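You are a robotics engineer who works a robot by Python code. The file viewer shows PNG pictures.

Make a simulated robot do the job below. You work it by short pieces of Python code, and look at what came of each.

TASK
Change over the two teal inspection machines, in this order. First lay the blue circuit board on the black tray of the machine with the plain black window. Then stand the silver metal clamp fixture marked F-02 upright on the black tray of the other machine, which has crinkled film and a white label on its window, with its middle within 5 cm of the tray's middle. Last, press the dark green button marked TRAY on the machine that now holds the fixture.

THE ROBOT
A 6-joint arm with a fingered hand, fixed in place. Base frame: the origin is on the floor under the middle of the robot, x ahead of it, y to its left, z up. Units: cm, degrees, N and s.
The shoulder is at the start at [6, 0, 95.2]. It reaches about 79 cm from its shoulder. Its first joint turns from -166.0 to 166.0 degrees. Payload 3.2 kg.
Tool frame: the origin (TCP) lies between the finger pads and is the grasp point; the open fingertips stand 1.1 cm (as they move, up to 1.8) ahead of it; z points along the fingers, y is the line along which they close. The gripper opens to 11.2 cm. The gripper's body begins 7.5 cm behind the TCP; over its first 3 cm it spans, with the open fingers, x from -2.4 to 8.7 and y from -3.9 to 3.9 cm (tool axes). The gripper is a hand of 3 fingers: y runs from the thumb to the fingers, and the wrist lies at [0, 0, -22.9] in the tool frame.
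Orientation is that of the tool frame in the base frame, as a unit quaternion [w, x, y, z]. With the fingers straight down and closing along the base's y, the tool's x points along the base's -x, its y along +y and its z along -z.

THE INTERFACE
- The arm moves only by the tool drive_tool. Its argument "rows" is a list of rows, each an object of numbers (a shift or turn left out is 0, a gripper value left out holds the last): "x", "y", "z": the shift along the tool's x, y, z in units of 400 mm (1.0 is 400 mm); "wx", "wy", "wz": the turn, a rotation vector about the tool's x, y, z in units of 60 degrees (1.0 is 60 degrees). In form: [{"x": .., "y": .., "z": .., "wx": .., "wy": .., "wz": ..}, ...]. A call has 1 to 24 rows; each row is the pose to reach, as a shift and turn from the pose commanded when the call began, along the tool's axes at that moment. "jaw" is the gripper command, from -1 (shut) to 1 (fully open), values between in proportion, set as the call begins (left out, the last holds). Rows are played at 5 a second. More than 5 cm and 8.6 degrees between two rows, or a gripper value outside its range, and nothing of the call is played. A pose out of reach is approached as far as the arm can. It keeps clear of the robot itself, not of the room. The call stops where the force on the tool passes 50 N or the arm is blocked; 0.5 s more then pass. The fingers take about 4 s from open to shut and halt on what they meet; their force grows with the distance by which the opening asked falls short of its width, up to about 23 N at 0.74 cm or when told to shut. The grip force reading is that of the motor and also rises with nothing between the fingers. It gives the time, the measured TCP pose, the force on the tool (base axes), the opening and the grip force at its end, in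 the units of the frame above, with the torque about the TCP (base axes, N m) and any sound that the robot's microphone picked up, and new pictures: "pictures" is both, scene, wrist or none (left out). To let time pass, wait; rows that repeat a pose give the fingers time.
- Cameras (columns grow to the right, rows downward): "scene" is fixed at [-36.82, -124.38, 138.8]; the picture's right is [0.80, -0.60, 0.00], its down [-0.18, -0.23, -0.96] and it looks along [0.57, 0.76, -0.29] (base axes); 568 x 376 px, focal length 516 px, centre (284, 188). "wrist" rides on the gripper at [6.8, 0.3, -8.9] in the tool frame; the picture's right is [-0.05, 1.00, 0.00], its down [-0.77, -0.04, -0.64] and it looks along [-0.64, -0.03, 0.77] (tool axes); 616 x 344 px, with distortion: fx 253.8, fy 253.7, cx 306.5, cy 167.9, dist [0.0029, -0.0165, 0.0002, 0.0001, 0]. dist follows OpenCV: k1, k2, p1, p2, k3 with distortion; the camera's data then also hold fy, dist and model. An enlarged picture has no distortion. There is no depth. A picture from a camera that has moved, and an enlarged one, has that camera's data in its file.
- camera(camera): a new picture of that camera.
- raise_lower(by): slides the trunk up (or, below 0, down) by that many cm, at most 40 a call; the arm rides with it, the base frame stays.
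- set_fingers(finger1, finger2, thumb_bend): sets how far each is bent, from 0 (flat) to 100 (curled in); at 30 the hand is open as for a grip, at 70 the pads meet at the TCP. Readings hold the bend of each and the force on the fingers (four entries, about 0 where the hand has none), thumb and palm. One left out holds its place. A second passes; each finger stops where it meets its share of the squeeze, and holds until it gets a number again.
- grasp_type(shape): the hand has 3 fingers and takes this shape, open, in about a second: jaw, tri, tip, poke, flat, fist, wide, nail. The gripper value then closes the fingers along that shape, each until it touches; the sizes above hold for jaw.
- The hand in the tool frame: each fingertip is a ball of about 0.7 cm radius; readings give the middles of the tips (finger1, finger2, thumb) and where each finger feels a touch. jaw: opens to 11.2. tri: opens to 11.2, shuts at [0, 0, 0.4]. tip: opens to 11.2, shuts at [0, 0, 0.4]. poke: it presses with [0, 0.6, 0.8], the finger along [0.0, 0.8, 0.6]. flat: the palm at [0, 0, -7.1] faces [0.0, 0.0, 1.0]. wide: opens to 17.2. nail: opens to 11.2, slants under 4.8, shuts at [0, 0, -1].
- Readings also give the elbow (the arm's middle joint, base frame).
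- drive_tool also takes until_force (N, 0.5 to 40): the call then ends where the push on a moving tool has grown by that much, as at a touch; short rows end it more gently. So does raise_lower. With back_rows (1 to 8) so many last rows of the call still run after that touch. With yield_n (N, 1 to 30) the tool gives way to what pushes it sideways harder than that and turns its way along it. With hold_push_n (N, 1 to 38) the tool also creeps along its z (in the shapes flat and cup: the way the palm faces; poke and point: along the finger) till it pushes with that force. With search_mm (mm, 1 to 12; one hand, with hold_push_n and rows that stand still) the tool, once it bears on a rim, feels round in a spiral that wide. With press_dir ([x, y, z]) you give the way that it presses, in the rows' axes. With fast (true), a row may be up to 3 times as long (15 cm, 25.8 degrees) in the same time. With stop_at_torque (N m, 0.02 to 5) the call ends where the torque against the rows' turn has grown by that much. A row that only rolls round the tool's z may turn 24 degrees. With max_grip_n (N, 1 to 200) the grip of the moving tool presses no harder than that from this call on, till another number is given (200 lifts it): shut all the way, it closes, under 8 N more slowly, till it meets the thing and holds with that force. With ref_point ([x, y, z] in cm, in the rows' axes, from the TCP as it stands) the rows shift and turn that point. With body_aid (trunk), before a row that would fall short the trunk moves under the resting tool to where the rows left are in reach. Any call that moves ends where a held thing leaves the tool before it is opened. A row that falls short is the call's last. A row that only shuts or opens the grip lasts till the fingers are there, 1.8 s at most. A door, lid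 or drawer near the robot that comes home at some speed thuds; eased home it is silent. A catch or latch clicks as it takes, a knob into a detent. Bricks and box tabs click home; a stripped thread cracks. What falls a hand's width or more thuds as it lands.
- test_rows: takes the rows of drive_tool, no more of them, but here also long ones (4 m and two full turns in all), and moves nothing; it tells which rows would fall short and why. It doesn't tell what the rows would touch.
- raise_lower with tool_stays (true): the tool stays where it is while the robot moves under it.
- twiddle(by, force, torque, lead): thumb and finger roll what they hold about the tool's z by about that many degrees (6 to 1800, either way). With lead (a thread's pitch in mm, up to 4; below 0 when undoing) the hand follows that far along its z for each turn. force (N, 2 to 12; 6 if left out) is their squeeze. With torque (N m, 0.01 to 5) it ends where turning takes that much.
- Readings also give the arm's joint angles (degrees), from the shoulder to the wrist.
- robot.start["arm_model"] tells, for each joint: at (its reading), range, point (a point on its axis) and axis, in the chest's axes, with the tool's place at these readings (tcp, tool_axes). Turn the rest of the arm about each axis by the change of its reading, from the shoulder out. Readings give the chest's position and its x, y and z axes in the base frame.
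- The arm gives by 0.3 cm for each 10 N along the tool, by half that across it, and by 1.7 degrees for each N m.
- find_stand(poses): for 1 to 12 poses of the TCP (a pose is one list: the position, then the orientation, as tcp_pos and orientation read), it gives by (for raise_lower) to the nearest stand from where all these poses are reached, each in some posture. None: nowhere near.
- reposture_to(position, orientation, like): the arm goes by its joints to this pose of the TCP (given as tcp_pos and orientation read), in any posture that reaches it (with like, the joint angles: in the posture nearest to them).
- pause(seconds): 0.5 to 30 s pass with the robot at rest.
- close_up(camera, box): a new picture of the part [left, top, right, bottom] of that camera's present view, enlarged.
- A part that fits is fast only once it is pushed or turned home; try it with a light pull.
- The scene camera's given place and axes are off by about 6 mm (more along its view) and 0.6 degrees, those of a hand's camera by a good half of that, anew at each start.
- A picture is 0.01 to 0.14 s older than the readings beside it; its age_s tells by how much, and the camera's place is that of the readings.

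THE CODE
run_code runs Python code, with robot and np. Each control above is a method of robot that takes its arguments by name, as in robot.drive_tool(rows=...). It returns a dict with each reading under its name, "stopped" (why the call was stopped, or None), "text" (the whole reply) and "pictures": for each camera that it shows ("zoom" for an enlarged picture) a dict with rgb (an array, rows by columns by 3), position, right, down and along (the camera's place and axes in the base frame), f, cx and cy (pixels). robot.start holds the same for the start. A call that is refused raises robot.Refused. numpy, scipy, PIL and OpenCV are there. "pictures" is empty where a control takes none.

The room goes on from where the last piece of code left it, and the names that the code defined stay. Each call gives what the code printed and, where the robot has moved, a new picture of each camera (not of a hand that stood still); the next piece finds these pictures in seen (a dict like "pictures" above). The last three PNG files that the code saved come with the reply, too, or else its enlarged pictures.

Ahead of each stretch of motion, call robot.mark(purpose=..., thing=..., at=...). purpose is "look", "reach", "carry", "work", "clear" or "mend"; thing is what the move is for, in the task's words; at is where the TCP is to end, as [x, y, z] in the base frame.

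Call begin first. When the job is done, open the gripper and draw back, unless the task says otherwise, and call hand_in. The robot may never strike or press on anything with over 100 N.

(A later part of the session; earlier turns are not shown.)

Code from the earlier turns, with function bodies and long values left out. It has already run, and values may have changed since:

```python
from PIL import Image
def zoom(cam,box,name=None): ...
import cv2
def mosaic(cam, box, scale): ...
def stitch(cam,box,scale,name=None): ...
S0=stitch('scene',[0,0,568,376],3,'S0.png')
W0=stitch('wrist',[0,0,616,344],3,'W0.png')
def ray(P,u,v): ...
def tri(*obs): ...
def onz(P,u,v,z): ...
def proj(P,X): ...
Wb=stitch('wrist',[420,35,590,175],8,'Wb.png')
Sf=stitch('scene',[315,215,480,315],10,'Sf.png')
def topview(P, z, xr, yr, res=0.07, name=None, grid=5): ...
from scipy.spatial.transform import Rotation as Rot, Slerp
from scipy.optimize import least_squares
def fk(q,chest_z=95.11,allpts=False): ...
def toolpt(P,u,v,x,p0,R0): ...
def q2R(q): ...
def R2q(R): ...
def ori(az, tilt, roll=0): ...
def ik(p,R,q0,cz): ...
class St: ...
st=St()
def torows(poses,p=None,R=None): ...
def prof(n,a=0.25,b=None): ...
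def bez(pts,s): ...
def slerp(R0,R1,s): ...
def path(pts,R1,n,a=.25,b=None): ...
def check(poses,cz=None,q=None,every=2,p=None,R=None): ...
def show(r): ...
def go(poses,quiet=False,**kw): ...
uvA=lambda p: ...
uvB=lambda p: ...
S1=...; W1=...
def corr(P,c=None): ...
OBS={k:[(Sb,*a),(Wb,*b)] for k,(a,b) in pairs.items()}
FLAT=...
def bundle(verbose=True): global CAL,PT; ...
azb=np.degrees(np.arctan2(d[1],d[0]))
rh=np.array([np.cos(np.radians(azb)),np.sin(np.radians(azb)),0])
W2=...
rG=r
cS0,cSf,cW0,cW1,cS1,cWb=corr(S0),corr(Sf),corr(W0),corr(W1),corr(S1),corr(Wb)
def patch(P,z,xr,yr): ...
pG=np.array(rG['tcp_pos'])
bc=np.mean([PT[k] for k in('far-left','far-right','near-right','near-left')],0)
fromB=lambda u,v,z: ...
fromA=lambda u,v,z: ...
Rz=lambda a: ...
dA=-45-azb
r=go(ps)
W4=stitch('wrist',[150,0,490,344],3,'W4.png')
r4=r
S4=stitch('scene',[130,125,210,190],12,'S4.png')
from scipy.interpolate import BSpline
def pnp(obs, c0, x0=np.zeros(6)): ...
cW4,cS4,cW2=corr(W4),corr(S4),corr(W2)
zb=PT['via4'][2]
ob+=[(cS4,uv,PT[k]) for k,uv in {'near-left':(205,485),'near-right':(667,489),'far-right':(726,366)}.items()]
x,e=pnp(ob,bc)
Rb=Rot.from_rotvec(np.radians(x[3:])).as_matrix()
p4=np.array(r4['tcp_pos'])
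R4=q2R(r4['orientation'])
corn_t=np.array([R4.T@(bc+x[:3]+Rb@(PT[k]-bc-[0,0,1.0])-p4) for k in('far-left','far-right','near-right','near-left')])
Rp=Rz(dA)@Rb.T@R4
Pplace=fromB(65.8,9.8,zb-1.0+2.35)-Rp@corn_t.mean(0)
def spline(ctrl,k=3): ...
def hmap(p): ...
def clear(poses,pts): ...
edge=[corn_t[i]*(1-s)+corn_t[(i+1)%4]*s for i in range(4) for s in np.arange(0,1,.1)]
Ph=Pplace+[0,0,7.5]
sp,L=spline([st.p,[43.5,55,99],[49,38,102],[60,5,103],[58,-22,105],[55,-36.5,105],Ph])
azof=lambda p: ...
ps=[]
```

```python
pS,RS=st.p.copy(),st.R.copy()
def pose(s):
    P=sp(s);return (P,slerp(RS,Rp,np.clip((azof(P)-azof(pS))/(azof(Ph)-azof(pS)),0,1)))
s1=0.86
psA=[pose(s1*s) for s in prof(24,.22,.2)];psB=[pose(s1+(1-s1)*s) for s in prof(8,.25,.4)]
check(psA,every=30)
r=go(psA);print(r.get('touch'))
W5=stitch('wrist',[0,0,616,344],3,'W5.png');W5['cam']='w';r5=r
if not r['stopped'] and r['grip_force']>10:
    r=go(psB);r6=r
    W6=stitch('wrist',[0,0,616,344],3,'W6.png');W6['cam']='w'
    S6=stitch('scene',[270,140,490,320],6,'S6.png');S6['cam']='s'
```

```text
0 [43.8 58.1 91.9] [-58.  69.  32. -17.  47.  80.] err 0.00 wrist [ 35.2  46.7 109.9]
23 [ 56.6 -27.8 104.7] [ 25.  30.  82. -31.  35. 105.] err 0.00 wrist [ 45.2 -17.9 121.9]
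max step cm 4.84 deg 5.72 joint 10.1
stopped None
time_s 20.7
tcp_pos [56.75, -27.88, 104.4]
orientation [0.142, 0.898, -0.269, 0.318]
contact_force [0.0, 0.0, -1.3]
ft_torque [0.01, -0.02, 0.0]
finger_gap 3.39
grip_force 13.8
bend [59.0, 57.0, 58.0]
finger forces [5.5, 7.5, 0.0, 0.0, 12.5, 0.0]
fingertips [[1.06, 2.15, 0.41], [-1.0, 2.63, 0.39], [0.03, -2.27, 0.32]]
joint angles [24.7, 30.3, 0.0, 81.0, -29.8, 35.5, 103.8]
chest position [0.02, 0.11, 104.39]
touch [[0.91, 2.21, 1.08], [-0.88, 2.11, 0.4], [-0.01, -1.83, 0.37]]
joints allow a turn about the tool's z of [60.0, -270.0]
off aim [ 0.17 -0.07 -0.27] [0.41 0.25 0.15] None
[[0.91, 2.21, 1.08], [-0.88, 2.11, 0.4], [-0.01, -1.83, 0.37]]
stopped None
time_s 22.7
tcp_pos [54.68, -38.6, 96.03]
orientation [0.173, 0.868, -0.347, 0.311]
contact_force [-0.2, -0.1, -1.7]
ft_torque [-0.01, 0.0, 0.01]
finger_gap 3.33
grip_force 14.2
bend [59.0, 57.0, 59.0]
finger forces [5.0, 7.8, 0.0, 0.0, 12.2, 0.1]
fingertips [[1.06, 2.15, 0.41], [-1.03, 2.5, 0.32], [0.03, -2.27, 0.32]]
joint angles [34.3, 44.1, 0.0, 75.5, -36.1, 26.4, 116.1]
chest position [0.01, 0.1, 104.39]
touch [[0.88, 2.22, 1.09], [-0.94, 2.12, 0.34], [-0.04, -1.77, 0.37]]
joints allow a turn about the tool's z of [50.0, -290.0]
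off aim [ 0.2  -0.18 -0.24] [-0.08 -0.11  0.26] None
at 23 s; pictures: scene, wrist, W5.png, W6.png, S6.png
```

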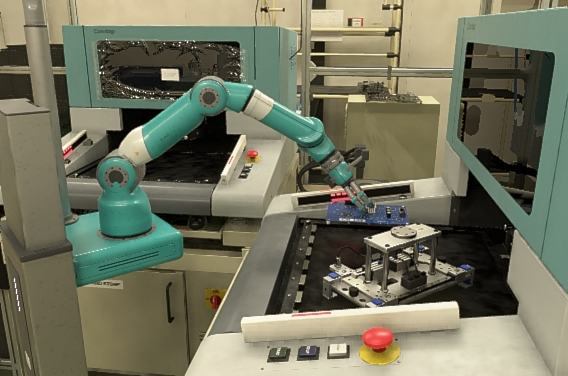

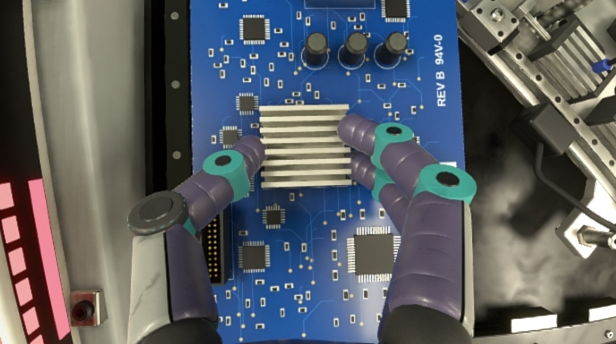

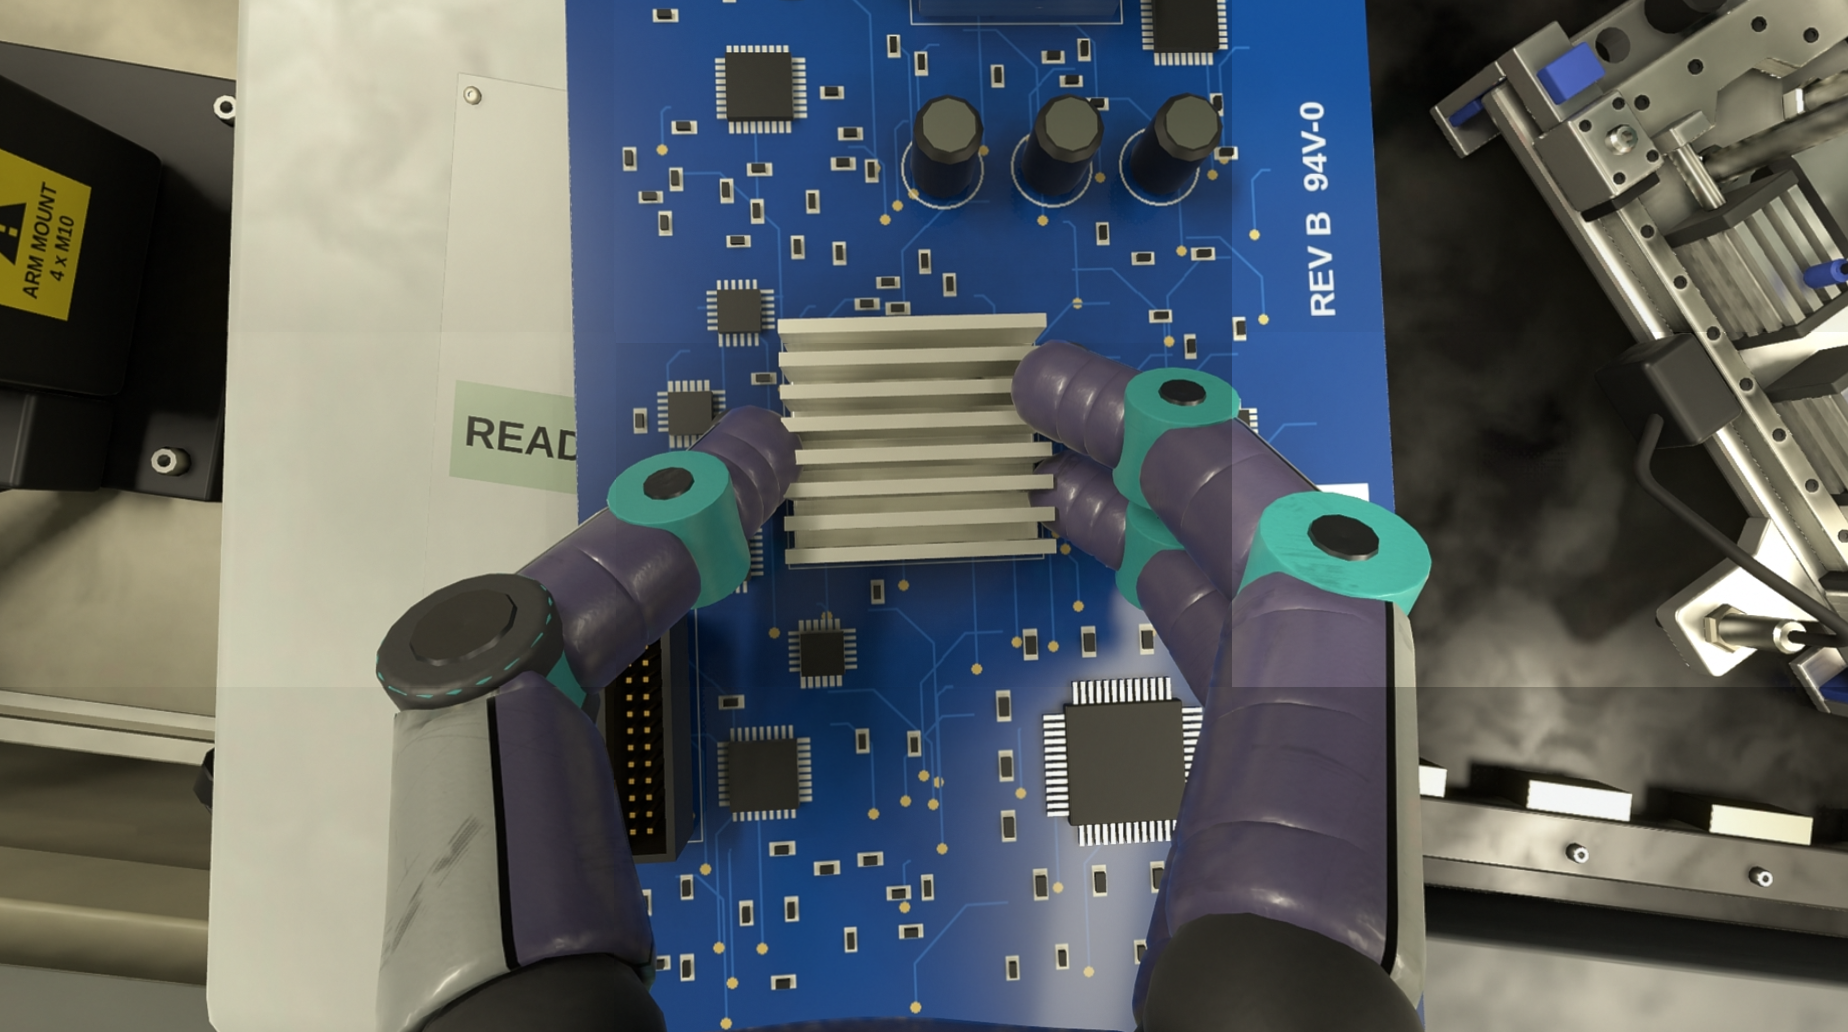

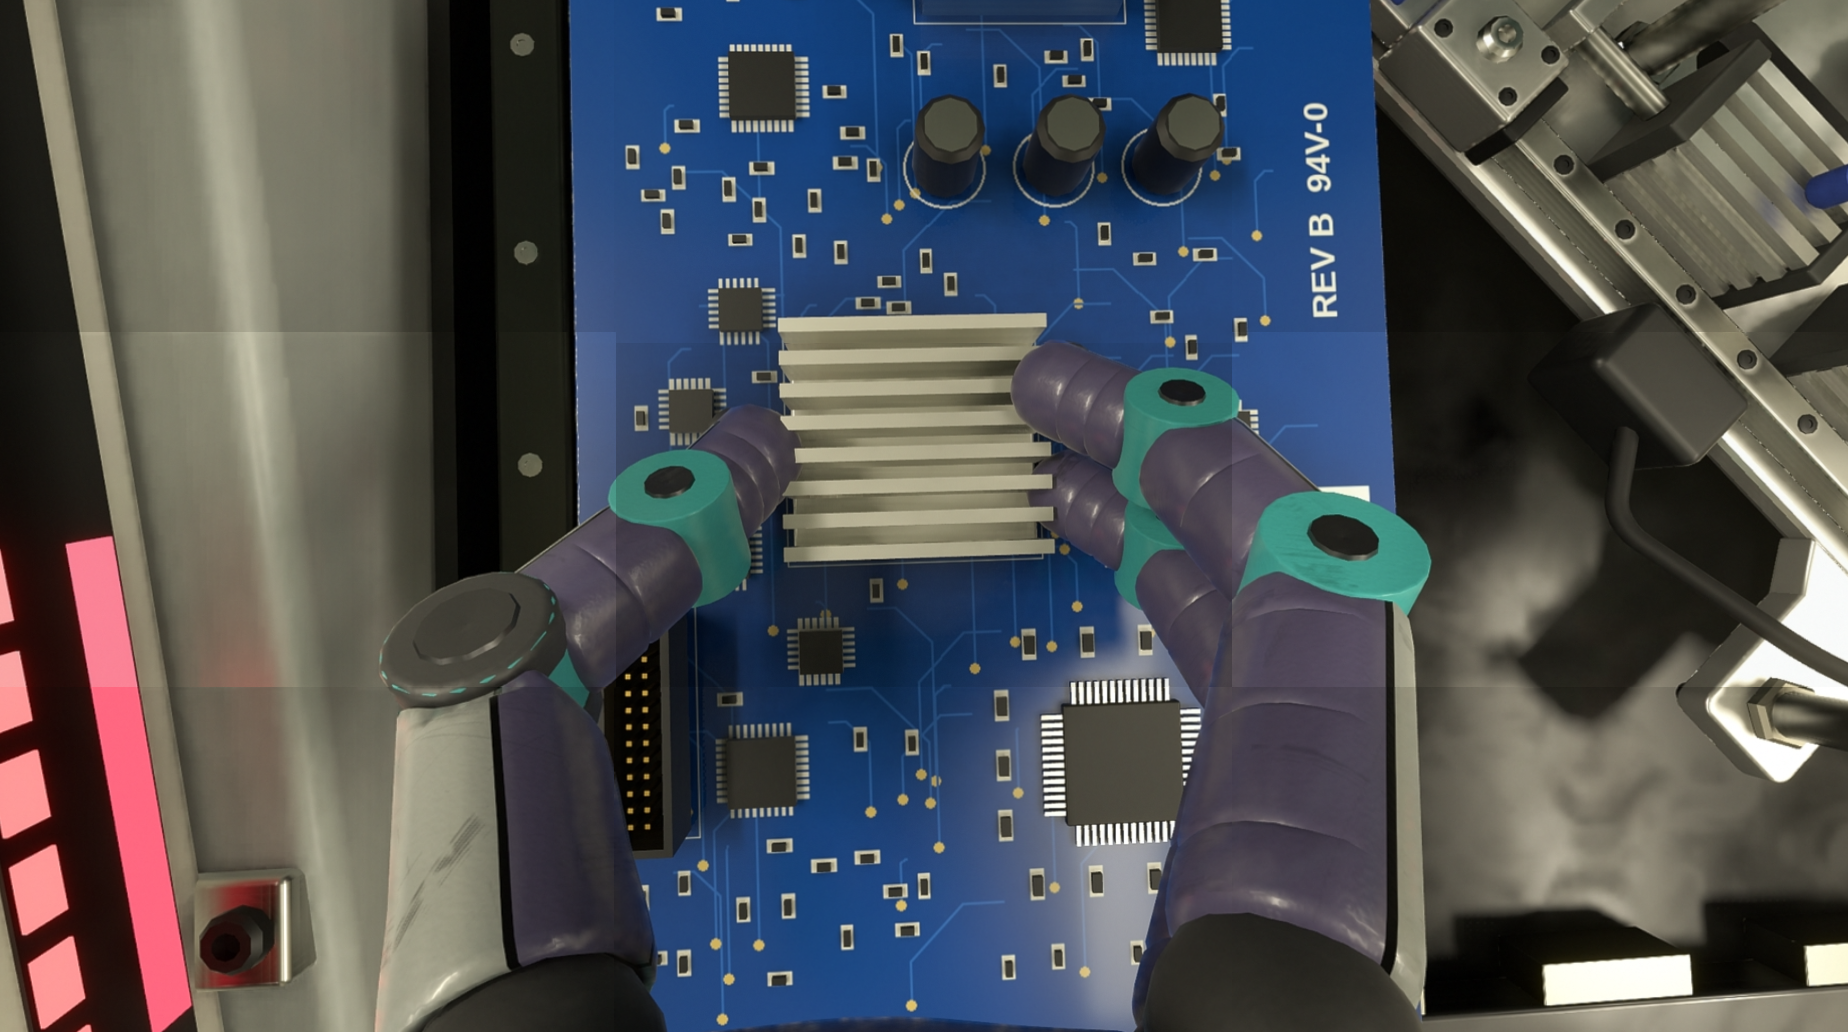

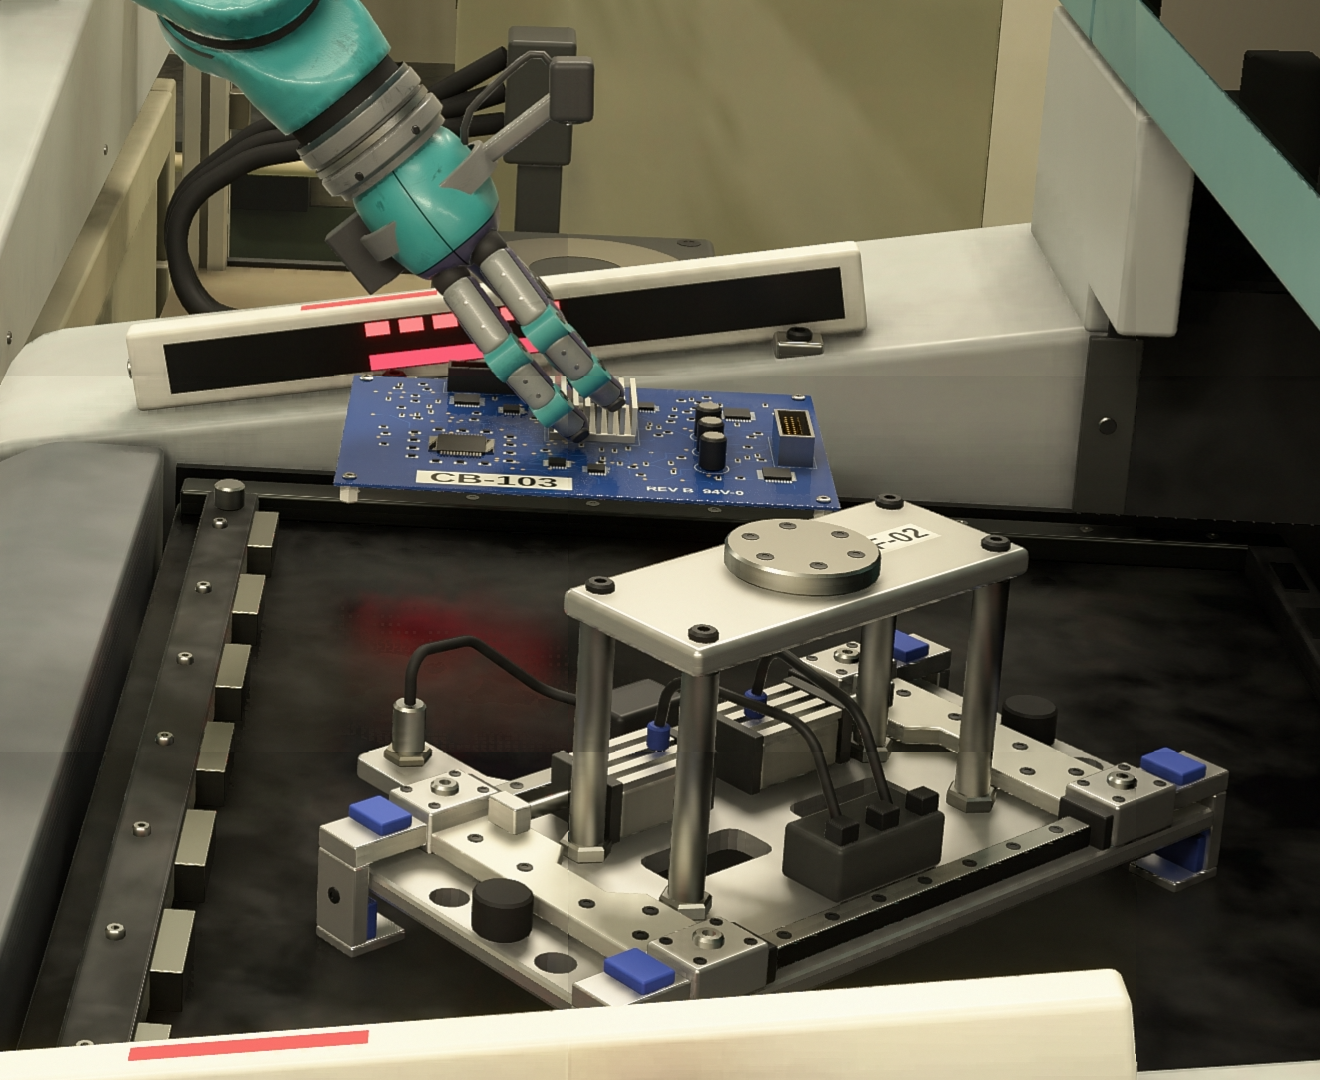

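```python
print({k:proj(corr(W6),PT[k]) for k in('Brs3','Brs4','Brs5')})
OBS['Fc1']=[(W5,1585,126),(W6,1444,27),(Sf,969,325)]
OBS['Fc2']=[(W5,1652,156),(W6,1549,55),(Sf,952,369)]
OBS['Fc3']=[(W5,1619,179),(W6,1507,96),(Sf,903,346)]
OBS['Bfs2']=[(W5,1580,854),(S6,185,656)]
OBS['Bfs3']=[(W5,1764,877),(S6,164.5,736.5)]
for k,uv in zip(('Brs5','Brs4','Brs3'),[(521,44),(525,252),(529,464)]):
    if np.linalg.norm(proj(corr(W6),PT[k])-uv)<40: OBS[k].append((W6,*uv))
OBS['h1']=[(W6,1046,313.5),(S6,636,405)]
del OBS['h1']
bundle(False)
print({k:uvB(PT[k]) for k in PT if k[0]=='B'});print({k:PT[k] for k in PT if k[0]=='F'})
cS0,cSf,cW5,cW6,cS6=corr(S0),corr(Sf),corr(W5),corr(W6),corr(S6)
print('fixture foot',[(onz(cW5,u,v,86.3),uvB(onz(cW5,u,v,86.3))) for u,v in[(1432,110),(1462,157)]])
print('carriage',[uvB(onz(cW5,u,v,PT['Fc1'][2])) for u,v in[(1566,122),(1515,48)]])
print('clamp edge',[uvB(onz(cW5,u,v,PT['Bfs2'][2]+.1)) for u,v in[(1530,782),(1712,806)]])
ob=[(cW6,uv,PT[k]) for k,uv in {'hs top NL':(784.5,562),'hs top NR':(1054,553),'hs top FR':(1046,313.5),'hs top FL':(779,318),'via4':(665,148),'via5':(1257,236),'via2':(911,1005),'via3':(722,1019),'via1':(1085,972)}.items()]
ob+=[(cS6,uv,PT[k]) for k,uv in {'near-left':(351,374),'near-right':(333,483),'far-right':(841,506),'far-left':(811,394)}.items()]
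bc=np.mean([PT[k] for k in('far-left','far-right','near-right','near-left')],0)
x,e=pnp(ob,bc,np.array([8,-97,10,0,0,dA]));Rb=Rot.from_rotvec(np.radians(x[3:])).as_matrix();print(e,Rb[:,2])
print([uvB(bc+x[:3]+Rb@(PT[k]-bc-[0,0,1])) for k in('far-left','far-right','near-right','near-left')])
```

```text
{'Brs3': array([533.37, 678.28]), 'Brs4': array([530.14, 461.06]), 'Brs5': array([529.08, 248.92])}
cal [ 0.03  0.39 -0.22 -0.16  0.21 -0.17  0.25  0.11 -0.01  0.07 -0.11 -0.44] rms 0.4540959433379432 2.310436885273133
{'Bknob': array([50.49, 17.38, 88.48]), 'Bfs0': array([50.36, 14.96, 87.75]), 'Brs2': array([56.05, 20.59, 87.4 ]), 'Brs3': array([61.52, 20.6 , 87.4 ]), 'Brs4': array([67.01, 20.6 , 87.4 ]), 'Brs5': array([72.48, 20.53, 87.4 ]), 'Bfs2': array([50.96, -5.23, 90.02]), 'Bfs3': array([ 50.97, -12.23,  89.91])}
{'Fc1': array([ 52.71, -55.12,  90.58]), 'Fc2': array([ 50.44, -56.48,  90.56]), 'Fc3': array([ 50.53, -54.99,  90.57])}
fixture foot [(array([ 56.29, -54.93,  86.3 ]), array([78.64,  0.96, 86.3 ])), (array([ 54.03, -54.78,  86.3 ]), array([76.95, -0.53, 86.3 ]))]
carriage [array([76.19, -1.01, 90.58]), array([78.46,  1.15, 90.58])]
clamp edge [array([53.24, -3.01, 90.12]), array([53.26, -9.75, 90.12])]
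0.0510237640296208 [0.01 0.   1.  ]
[array([75.86, 16.81, 93.42]), array([75.85,  2.84, 93.49]), array([55.92,  2.92, 93.52]), array([55.97, 16.88, 93.45])]
at 23 s; pictures: none, as the robot has not moved
```

```python
OBS['Bfs2']=[(W5,1580,854),(S6,164.5,736.5)]
OBS['Bfs3']=[(W5,1764,877),(S6,141.5,827)]
bundle(False);print({k:uvB(PT[k]) for k in PT if k[:2]=='Bf'})
ps=path([st.p+[0,0,-7.6]],st.R,20,.1,.4)
r=go(ps,until_force=3)
S7=stitch('scene',[310,190,430,270],10,'S7.png');S7['cam']='s'
```

```text
cal [-0.12  0.07 -0.01 -0.25  0.24 -0.21  0.26  0.12  0.05  0.08 -0.09 -0.51] rms 0.4377566359414344 2.2869880247775862
{'Bfs0': array([50.28, 15.09, 87.83]), 'Bfs2': array([50.34, -7.42, 87.81]), 'Bfs3': array([ 50.37, -14.89,  87.79])}
stopped stopped in row 20: the force on the tool changed by as much as was asked; the commanded pose now lies on the row's line, as far along as the tool got
time_s 27.4
tcp_pos [54.66, -38.35, 88.63]
orientation [0.173, 0.868, -0.348, 0.31]
contact_force [0.1, -0.8, 0.8]
ft_torque [0.05, -0.05, -0.02]
finger_gap 3.32
grip_force 14.1
bend [59.0, 57.0, 59.0]
finger forces [5.3, 7.9, 0.0, 0.0, 12.6, 0.1]
fingertips [[1.06, 2.15, 0.41], [-1.03, 2.5, 0.32], [0.03, -2.27, 0.32]]
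joint angles [34.2, 51.4, 0.0, 79.0, -54.5, 16.5, 140.7]
chest position [0.01, 0.12, 104.39]
touch [[0.93, 2.24, 1.18], [-0.92, 2.09, 0.38], [-0.01, -1.79, 0.41]]
joints allow a turn about the tool's z of [30.0, -310.0]
stopped in row 20 the force on the tool changed by as much as was asked; the commanded pose now lies on the row's line, as far along as the tool got
off aim [ 0.18  0.07 -0.04] [-0.01 -0.03  0.15] stopped in row 20: the force on the tool changed by as much as was asked; the commanded pose now lies on the row's line, as far along as the tool got
at 27 s; pictures: scene, wrist, S7.png
```

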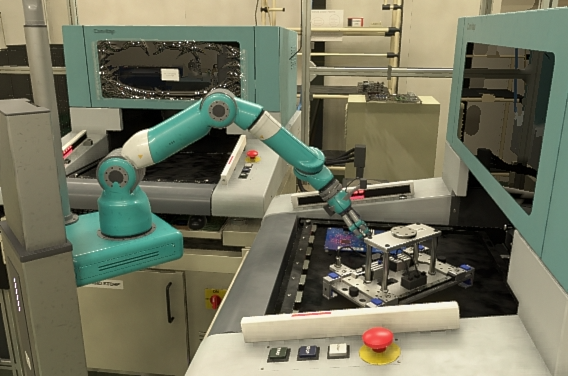

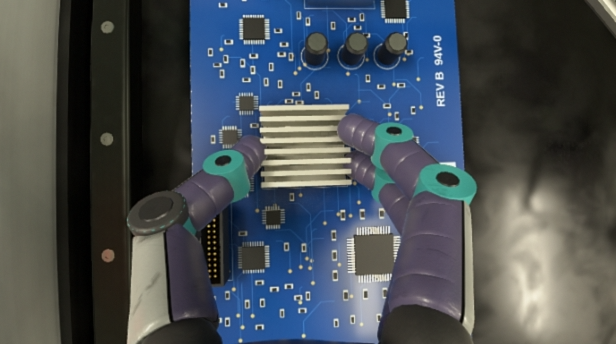

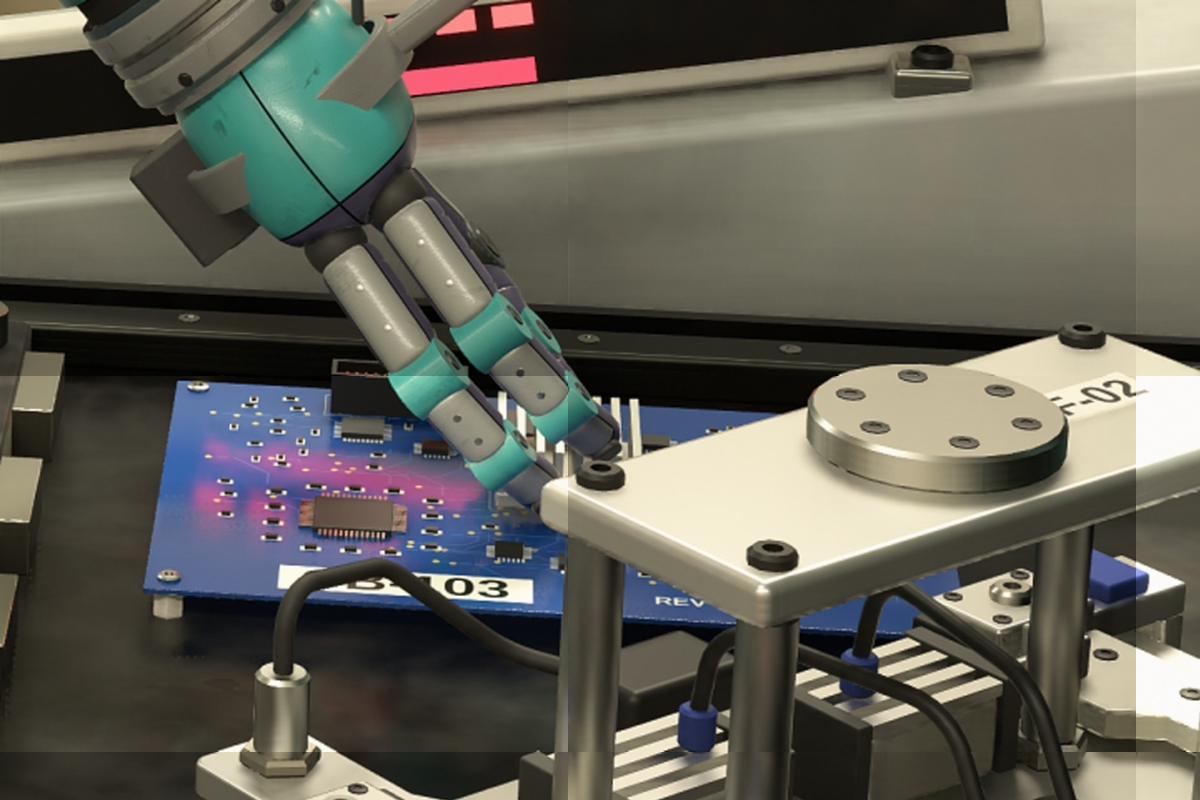

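```python
cS0,cSf,cW5,cW6,cS6=corr(S0),corr(Sf),corr(W5),corr(W6),corr(S6)
zc=np.mean([PT[k][2] for k in('Fc1','Fc2','Fc3')]);print(zc)
car={'NL':[(227,565),(308,538),(355,565),(274,592)],'NR':[(659,818),(743,786),(801,819),(716,851)],'FR':[(1355,554),(1422,527),(1482,554),(1414,581)]}
cc={k:np.mean([onz(cSf,*uv,zc) for uv in v],0) for k,v in car.items()};cc['FL']=(PT['Fc1']+PT['Fc2'])/2
print(cc);fc=np.mean(list(cc.values()),0);d=cc['FL']-cc['NL']+cc['FR']-cc['NR'];faz=np.degrees(np.arctan2(d[1],d[0]));print('centre',fc,faz)
def vert(P,u,v,xy):
    o,d=ray(P,u,v);t=(np.array(xy[:2])-o[:2])@d[:2]/(d[:2]@d[:2]);return o+t*d
print('disc top',vert(cSf,887,158,fc))
for z in(99,99.5,100,100.5):
    s4=np.array([onz(cSf,*uv,z) for uv in[(549,217),(722,298),(1209,149),(1031,79)]]);print(z,s4.mean(0),(s4-s4.mean(0))[:,:2].ravel())
for z in(89,89.5,90): print('post feet',[onz(cSf,*uv,z)-fc*[1,1,0] for uv in[(527,672),(694,764),(1169,588),(1000,506)]])
print('feet',[onz(cSf,u,v,86.1)-fc*[1,1,0] for u,v in[(77,808),(134,844),(224,812),(1509,737),(1577,707),(1433,700)]])
print('fitting',tri((cSf,808,408),(cW5,1843,270)))
print('sensor top',tri((cSf,234,422),(cW5,1793,636)))
print('cable top',tri((cSf,330,317),(cW5,1760,575)),tri((cSf,330,317),(cW5,1800,598)),tri((cSf,330,317),(cW5,1730,555)))
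print('box top',tri((cSf,632,381),(cW5,1646,357),(cW6,1598,345)))
print('cyl cap',tri((cSf,853,381),(cW6,1660,127)),tri((cSf,870,377),(cW6,1650,112)))
```

```text
90.6908349009667
{'NL': array([ 31.71, -54.59,  90.69]), 'NR': array([ 31.01, -67.23,  90.69]), 'FR': array([ 50.97, -68.23,  90.69]), 'FL': array([ 51.61, -55.61,  90.69])}
centre [ 41.33 -61.41  90.69] -2.8996030086851428
disc top [ 41.31 -61.4   99.65]
99 [ 41.54 -61.21  99.  ] [-6.84  2.79 -7.11 -2.04  6.85 -2.78  7.1   2.03]
99.5 [ 40.55 -62.01  99.5 ] [-6.75  2.75 -7.02 -2.01  6.76 -2.74  7.01  2.  ]
100 [ 39.56 -62.8  100.  ] [-6.67  2.72 -6.93 -1.99  6.67 -2.71  6.93  1.98]
100.5 [ 38.57 -63.6  100.5 ] [-6.58  2.68 -6.84 -1.96  6.59 -2.67  6.84  1.95]
post feet [array([-6.69,  2.81, 89.  ]), array([-6.85, -1.9 , 89.  ]), array([ 7.06, -2.66, 89.  ]), array([ 7.34,  2.08, 89.  ])]
post feet [array([-7.41,  2.15, 89.5 ]), array([-7.57, -2.51, 89.5 ]), array([ 6.2 , -3.26, 89.5 ]), array([ 6.48,  1.43, 89.5 ])]
post feet [array([-8.13,  1.49, 90.  ]), array([-8.29, -3.13, 90.  ]), array([ 5.35, -3.87, 90.  ]), array([ 5.62,  0.78, 90.  ])]
feet [array([-14.32,   7.97,  86.1 ]), array([-14.36,   6.17,  86.1 ]), array([-12.  ,   6.04,  86.1 ]), array([12.12, -7.87, 86.1 ]), array([14.46, -7.94, 86.1 ]), array([12.24, -5.9 , 86.1 ])]
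fitting (array([ 43.88, -57.75,  92.08]), [0.0, 0.0])
sensor top (array([ 34.69, -49.61,  91.25]), [0.01, 0.01])
cable top (array([ 38.12, -48.8 ,  92.54]), [0.12, 0.12]) (array([ 37.25, -49.27,  92.94]), [0.41, 0.41]) (array([ 38.83, -48.46,  92.24]), [0.14, 0.14])
box top (array([ 44.88, -52.06,  90.39]), [0.16, 0.02, 0.17])
cyl cap (array([ 47.55, -56.13,  91.19]), [0.17, 0.17]) (array([ 47.97, -56.23,  91.21]), [0.15, 0.15])
at 27 s; pictures: none, as the robot has not moved
```

```python
Rf=Rz(faz);toF=lambda p:Rf.T@(np.array(p)-fc*[1,1,0]);fromF=lambda x,y,z:fc*[1,1,0]+Rf@np.array([x,y,z])
for z in(98.7,98.8,98.9): print(z,[toF(onz(cSf,u,v,z)) for u,v in[(490,232),(714,338),(1266,163)]])
pc=onz(cSf,714,338,98.8);print('plate bottom',vert(cSf,714,377,pc))
print('disc',[toF(onz(cSf,u,v,99.55)) for u,v in[(757,163),(1019,168)]])
print('cables',toF(vert(cSf,845,328,fromF(2.1,2.6,0))),toF(vert(cSf,985,418,fromF(0.3,-2.3,0))),toF(vert(cSf,685,381,fromF(-2.4,2.6,0))),toF(vert(cSf,895,450,fromF(-1.9,-2.3,0))))
TILT=75
RF=ori(faz-90,TILT,90);PF=fromF(0,0,98.8)-0.35*RF[:,2]
Ppre=PF+Rf@[0,9.5,0.6]
Pup=st.p+[-1.5,1.5,10]
qu=check(path([Pup],st.R,6),every=5)
for like in([47,50,0,60,105,-50,71],[47,50,0,60,-105,50,-79]):
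    qp,e=ik(Ppre,RF,like,104.39);print(qp,e,ik(PF,RF,qp,104.39))
    if like[4]>0:
        qpre=qp
        for s in np.linspace(0,1,11):
            P,R=fk(qu+(qp-qu)*s,104.39);print(P,toF(P),'z',R[:,2],'cam',toF(P+R@[8.7,0,-8]))
RA=ori(45,TILT,90);PA=fromA(79.1,14.7,98.8-2.33)-0.35*RA[:,2]
print(ik(PA,RA,[-65,75,0,25,90,-20,80],104.39))
```

```text
98.7 [array([-7.78,  3.25, 98.7 ]), array([-7.79, -2.98, 98.7 ]), array([ 8.17, -2.91, 98.7 ])]
98.8 [array([-7.95,  3.08, 98.8 ]), array([-7.95, -3.14, 98.8 ]), array([ 7.96, -3.07, 98.8 ])]
98.9 [array([-8.12,  2.9 , 98.9 ]), array([-8.12, -3.3 , 98.9 ]), array([ 7.75, -3.23, 98.9 ])]
plate bottom [ 33.26 -64.19  98.  ]
disc [array([-2.23,  1.45, 99.55]), array([ 2.  , -1.67, 99.55])]
cables [ 2.06  2.65 94.44] [ 0.55 -2.59 94.76] [-2.53  2.74 94.33] [-1.82 -2.4  94.59]
0 [ 54.5 -38.2  89.4] [ 34.  50.  80. -54.  17. 140.] err 0.00 wrist [ 45.  -26.4 106.5]
5 [ 53.2 -36.8  98.6] [ 34.  38.  82. -37.  27. 117.] err 0.00 wrist [ 43.6 -25.  115.8]
max step cm 2.27 deg 0.00 joint 5.7
[ 38.61  51.83   0.    79.17  94.35 -62.6  147.23] 6.590954162270674e-06 (array([ 46.92,  66.19,   0.  ,  49.82,  98.47, -51.52, 125.65]), np.float64(5.051887445085672e-06))
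[ 53.16 -36.85  98.63] [10.58 25.13 98.63] z [ 0.42 -0.52 -0.75] cam [ 12.17  25.02 110.34]
[ 55.79 -36.23  98.56] [13.17 25.88 98.56] z [ 0.53 -0.47 -0.71] cam [ 12.45  24.35 110.26]
[ 57.94 -36.46  99.2 ] [15.33 25.76 99.2 ] z [ 0.62 -0.46 -0.64] cam [ 12.21  23.23 110.32]
[ 59.36 -37.58 100.28] [ 16.8   24.72 100.28] z [ 0.69 -0.48 -0.54] cam [ 11.35  21.74 110.33]
[ 59.84 -39.49 101.47] [ 17.38  22.84 101.47] z [ 0.71 -0.55 -0.45] cam [  9.82  20.05 110.12]
[ 59.23 -41.98 102.48] [ 16.9   20.32 102.48] z [ 0.68 -0.64 -0.36] cam [  7.64  18.38 109.56]
[ 57.51 -44.75 103.08] [ 15.32  17.46 103.08] z [ 0.61 -0.74 -0.29] cam [  4.87  16.96 108.59]
[ 54.71 -47.43 103.09] [ 12.65  14.64 103.09] z [ 0.49 -0.84 -0.24] cam [  1.66  16.02 107.21]
[ 50.99 -49.66 102.46] [  9.05  12.22 102.46] z [ 0.34 -0.91 -0.22] cam [ -1.81  15.75 105.5 ]
[ 46.6  -51.13 101.22] [  4.74  10.54 101.22] z [ 0.15 -0.96 -0.23] cam [ -5.34  16.25 103.56]
[ 41.82 -51.59  99.49] [ 0.    9.84 99.49] z [-0.05 -0.96 -0.26] cam [ -8.7   17.57 101.56]
[  38.61   51.82    0.     79.21 -119.5    62.62  -66.58] 2.4794072789823107e-06 (array([  46.92,   66.18,    0.  ,   49.87, -108.7 ,   51.54,  -81.46]), np.float64(5.011735555869581e-06))
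(array([-64.87,  79.58,   0.  ,  26.38,  95.43, -22.17, 101.12]), np.float64(5.905849818171598e-06))
at 27 s; pictures: none, as the robot has not moved
```

```python
fl=lambda p:[float(v) for v in p]
robot.mark(purpose='clear',thing='blue circuit board',at=fl(Pup))
ps=[(st.p.copy(),st.R)]*2+path([st.p+[0,0,5],Pup],st.R,8,.45,.25)
r=go(ps,jaw=-0.02)
W8=stitch('wrist',[0,0,616,344],3,'W8.png');W8['cam']='w';r8=r
if not r['stopped'] and r['grip_force']<2:
    Ppre=PF+Rf@[0,8.5,0.6]
    qp,e=ik(Ppre,RF,qpre,104.39)
    robot.mark(purpose='reach',thing='clamp fixture F-02',at=fl(PF))
    r=robot.reposture_to(position=fl(Ppre),orientation=R2q(RF),like=fl(qp));show(r);st.r=r;r9=r
    st.p,st.R=Ppre.copy(),RF.copy()
    W9=stitch('wrist',[0,0,616,344],3,'W9.png');W9['cam']='w'
    S9=stitch('scene',[270,140,490,320],6,'S9.png');S9['cam']='s'
```

```text
stopped None
time_s 30.6
tcp_pos [53.3, -37.01, 98.67]
orientation [0.173, 0.868, -0.348, 0.31]
contact_force [0.0, -0.1, -1.1]
ft_torque [0.0, -0.04, -0.01]
finger_gap 5.47
grip_force 0.0
bend [51.0, 51.0, 51.0]
finger forces [0.0, 0.0, 0.0, 0.0, 0.0, 0.0]
fingertips [[1.02, 3.42, 0.31], [-1.05, 3.36, 0.53], [-0.06, -3.54, 0.45]]
joint angles [33.8, 38.0, 0.0, 81.0, -36.5, 27.1, 116.3]
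chest position [0.0, 0.12, 104.39]
joints allow a turn about the tool's z of [50.0, -290.0]
off aim [ 0.14 -0.16  0.04] [0. 0. 0.] None
stopped None
time_s 33.4
tcp_pos [41.69, -52.43, 99.54]
orientation [-0.017, 0.021, 0.793, -0.609]
contact_force [0.0, -0.8, 0.3]
ft_torque [0.0, 0.02, 0.03]
finger_gap 5.47
grip_force 0.0
bend [50.0, 51.0, 50.0]
finger forces [0.0, 0.0, 0.0, 0.0, 0.1, 0.0]
fingertips [[1.02, 3.42, 0.31], [-1.05, 3.36, 0.53], [-0.06, -3.54, 0.45]]
joint angles [39.6, 52.8, 0.0, 77.0, 94.3, -61.7, 145.6]
chest position [0.02, 0.12, 104.39]
at 33 s; pictures: scene, wrist, W8.png, W9.png, S9.png
```

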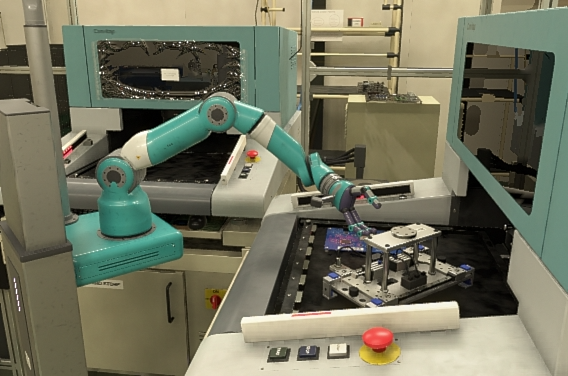

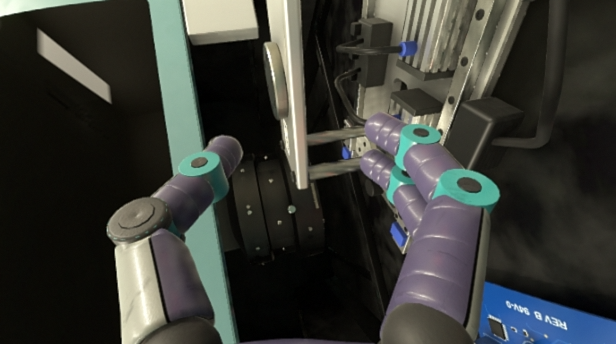

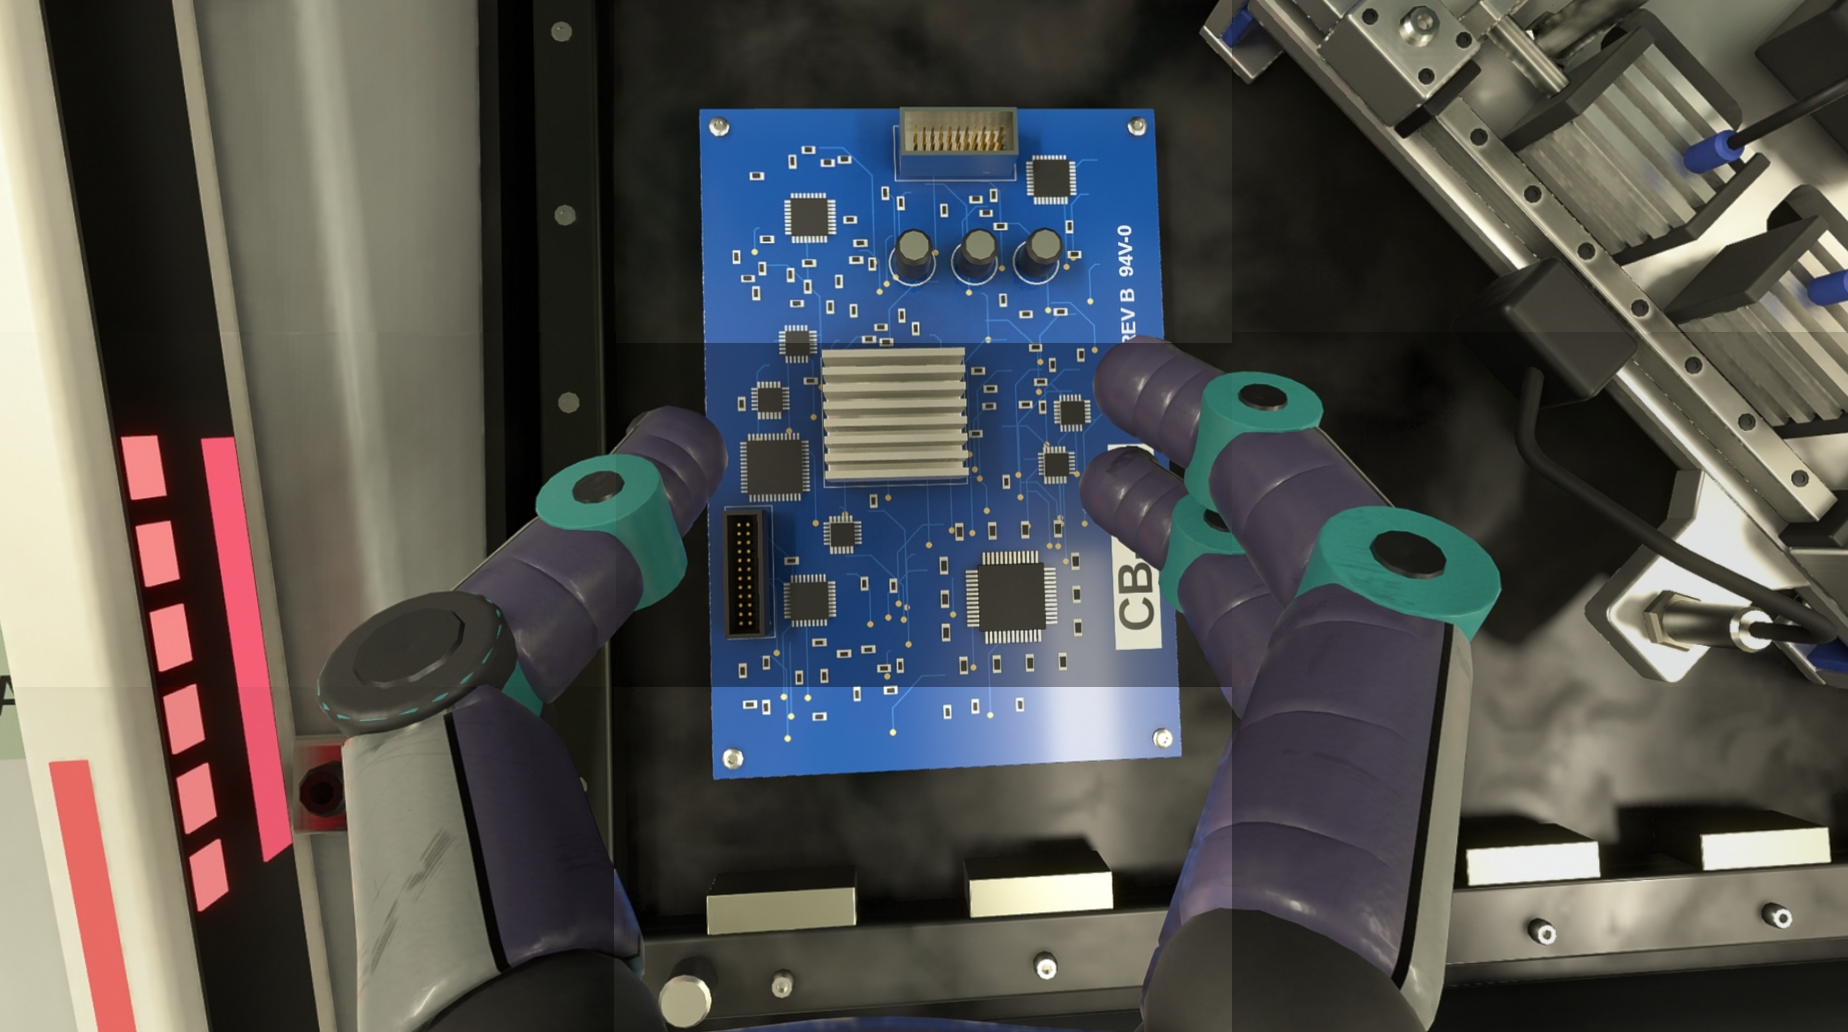

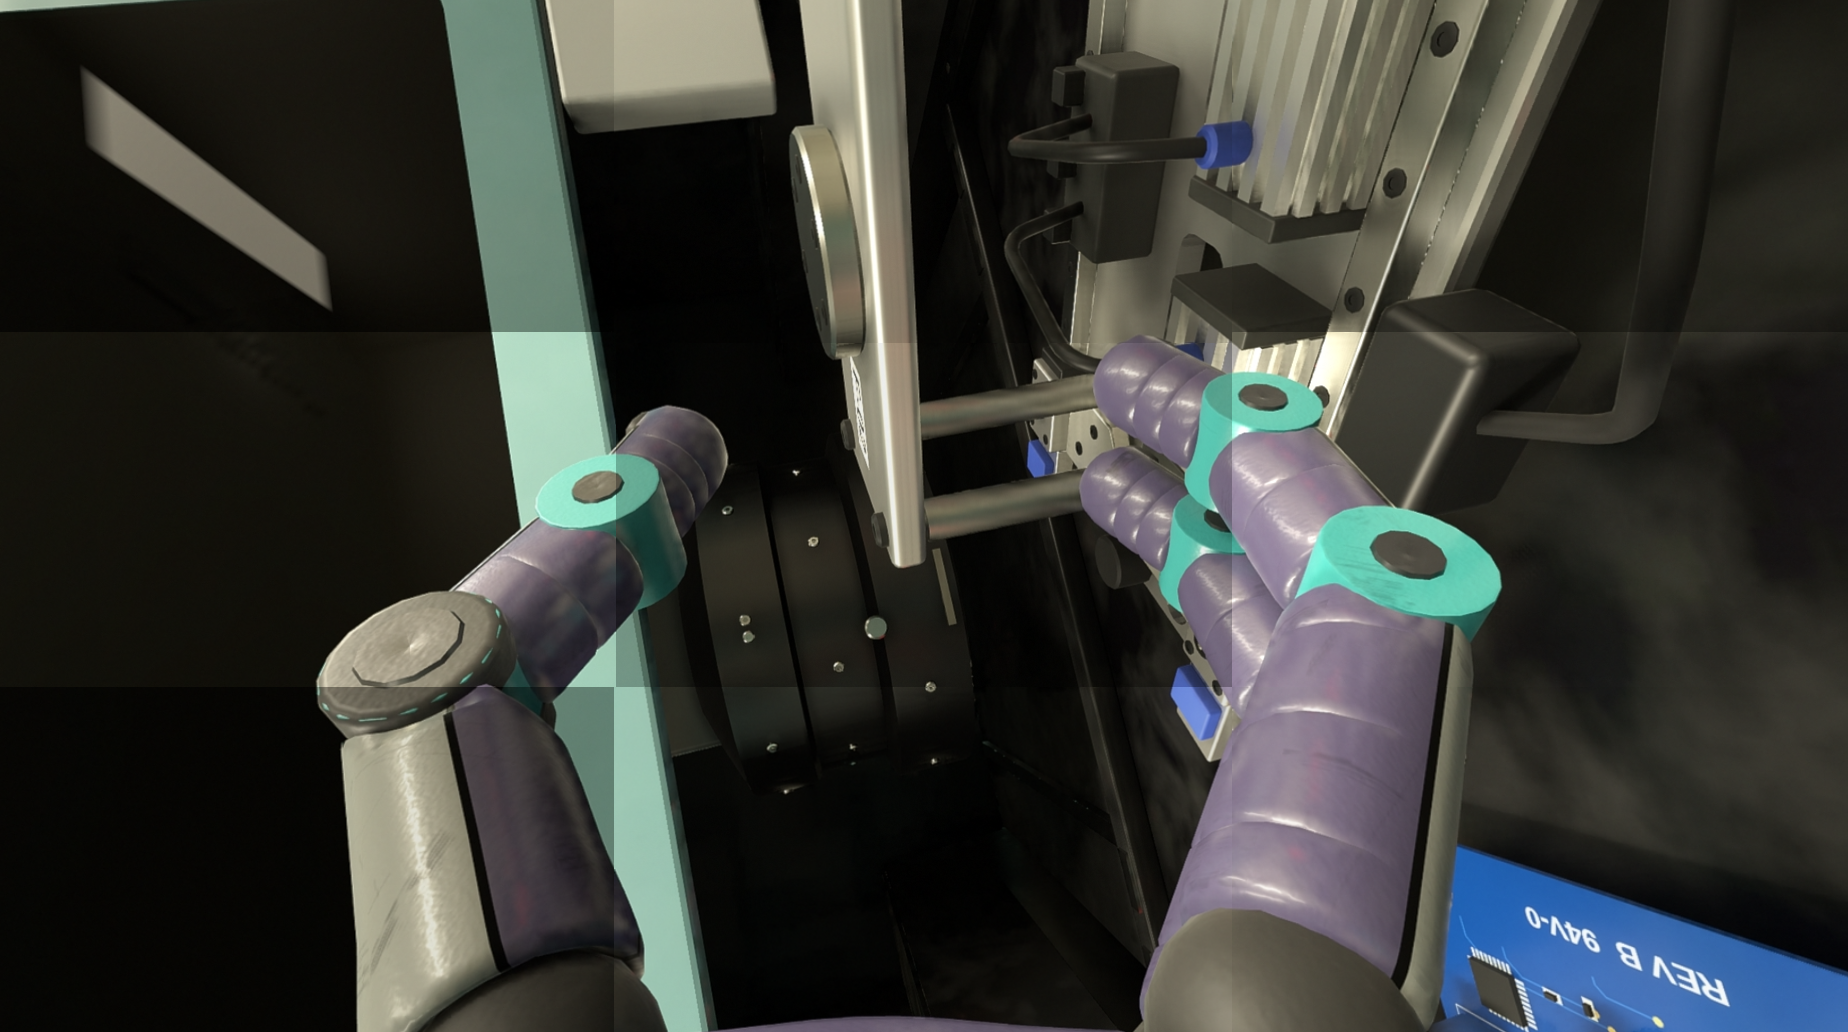

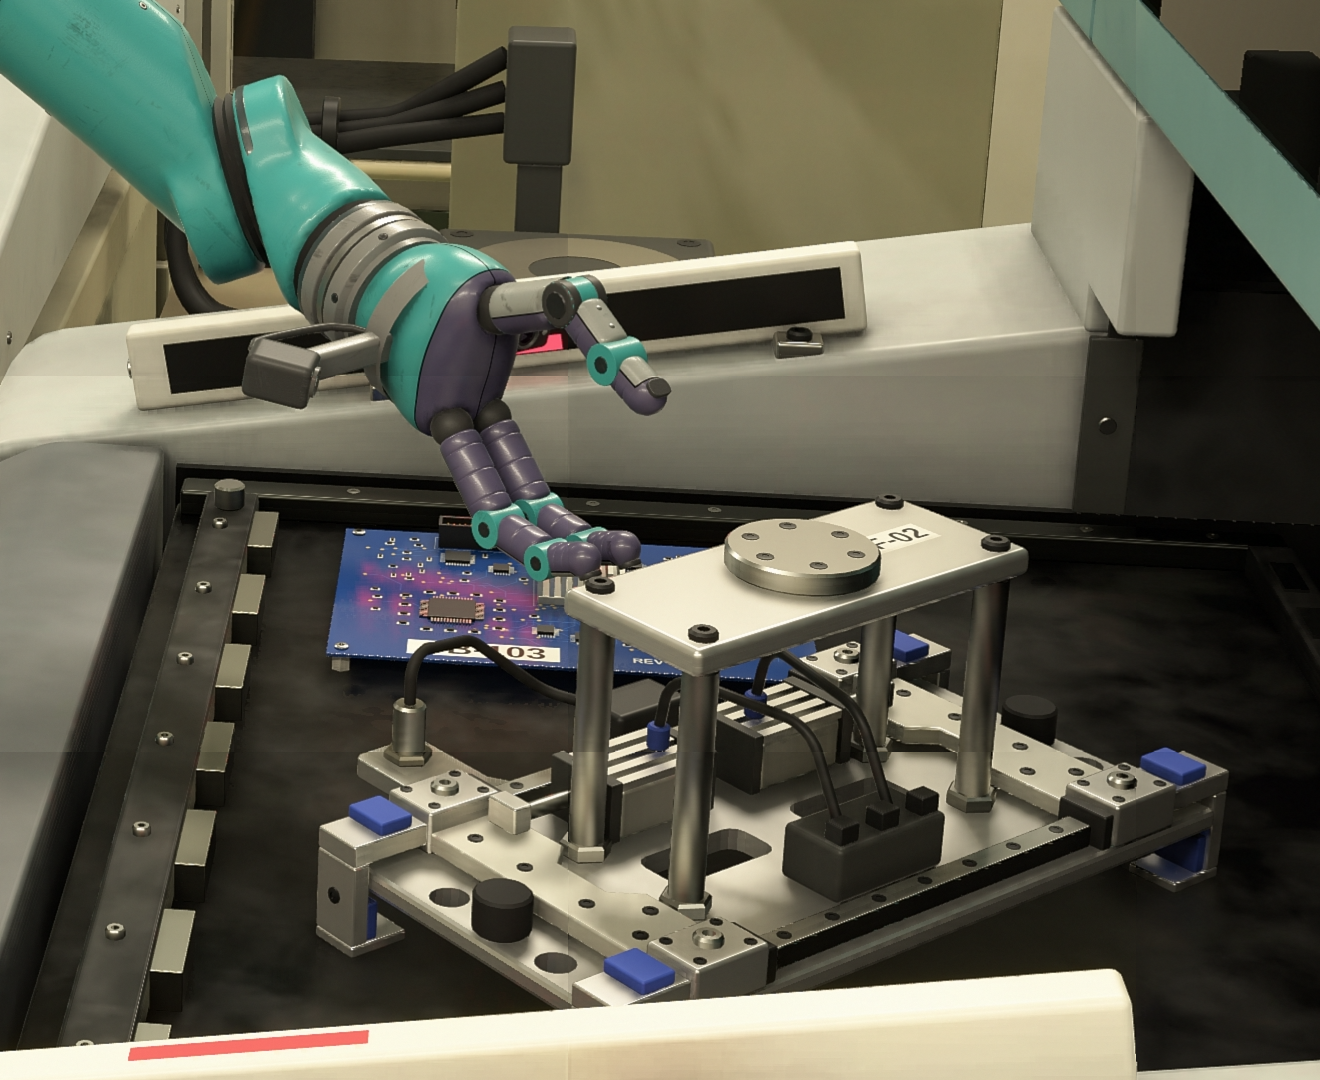

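```python
cW9,cS9=corr(W9),corr(S9)
def overlay(P,pts,name,box=None):
    im=P['rgb'].copy()
    for X in pts:
        u,v=proj(P,X);cv2.circle(im,(int(round(u)),int(round(v))),3,(255,0,0),-1)
    if box: im=im[box[1]:box[3],box[0]:box[2]]
    Image.fromarray(im).save(name)
FM=[[x,y,z] for x in np.linspace(-8,8,9) for y in(-3.1,3.1) for z in(98,98.8)]+[[2.65*np.cos(a),2.65*np.sin(a),99.6] for a in np.linspace(0,6.28,24)]
p9=np.array(r9['tcp_pos']);R9=q2R(r9['orientation'])
pts=[fromF(*m) for m in FM]+[p9+R9@np.array(f) for f in r9['fingertips']]
overlay(cW9,pts,'o1.png',[500,0,1400,700]);overlay(cS9,pts,'o2.png',[400,250,1100,750])
print(toF(tri((cSf,1031,79),(cW9,874,527))[0]),toF(tri((cSf,1209,149),(cW9,843,433))[0]))
```

```text
[ 6.75  2.23 99.24] [ 6.76 -2.55 99.24]
at 33 s; pictures: o1.png, o2.png
```

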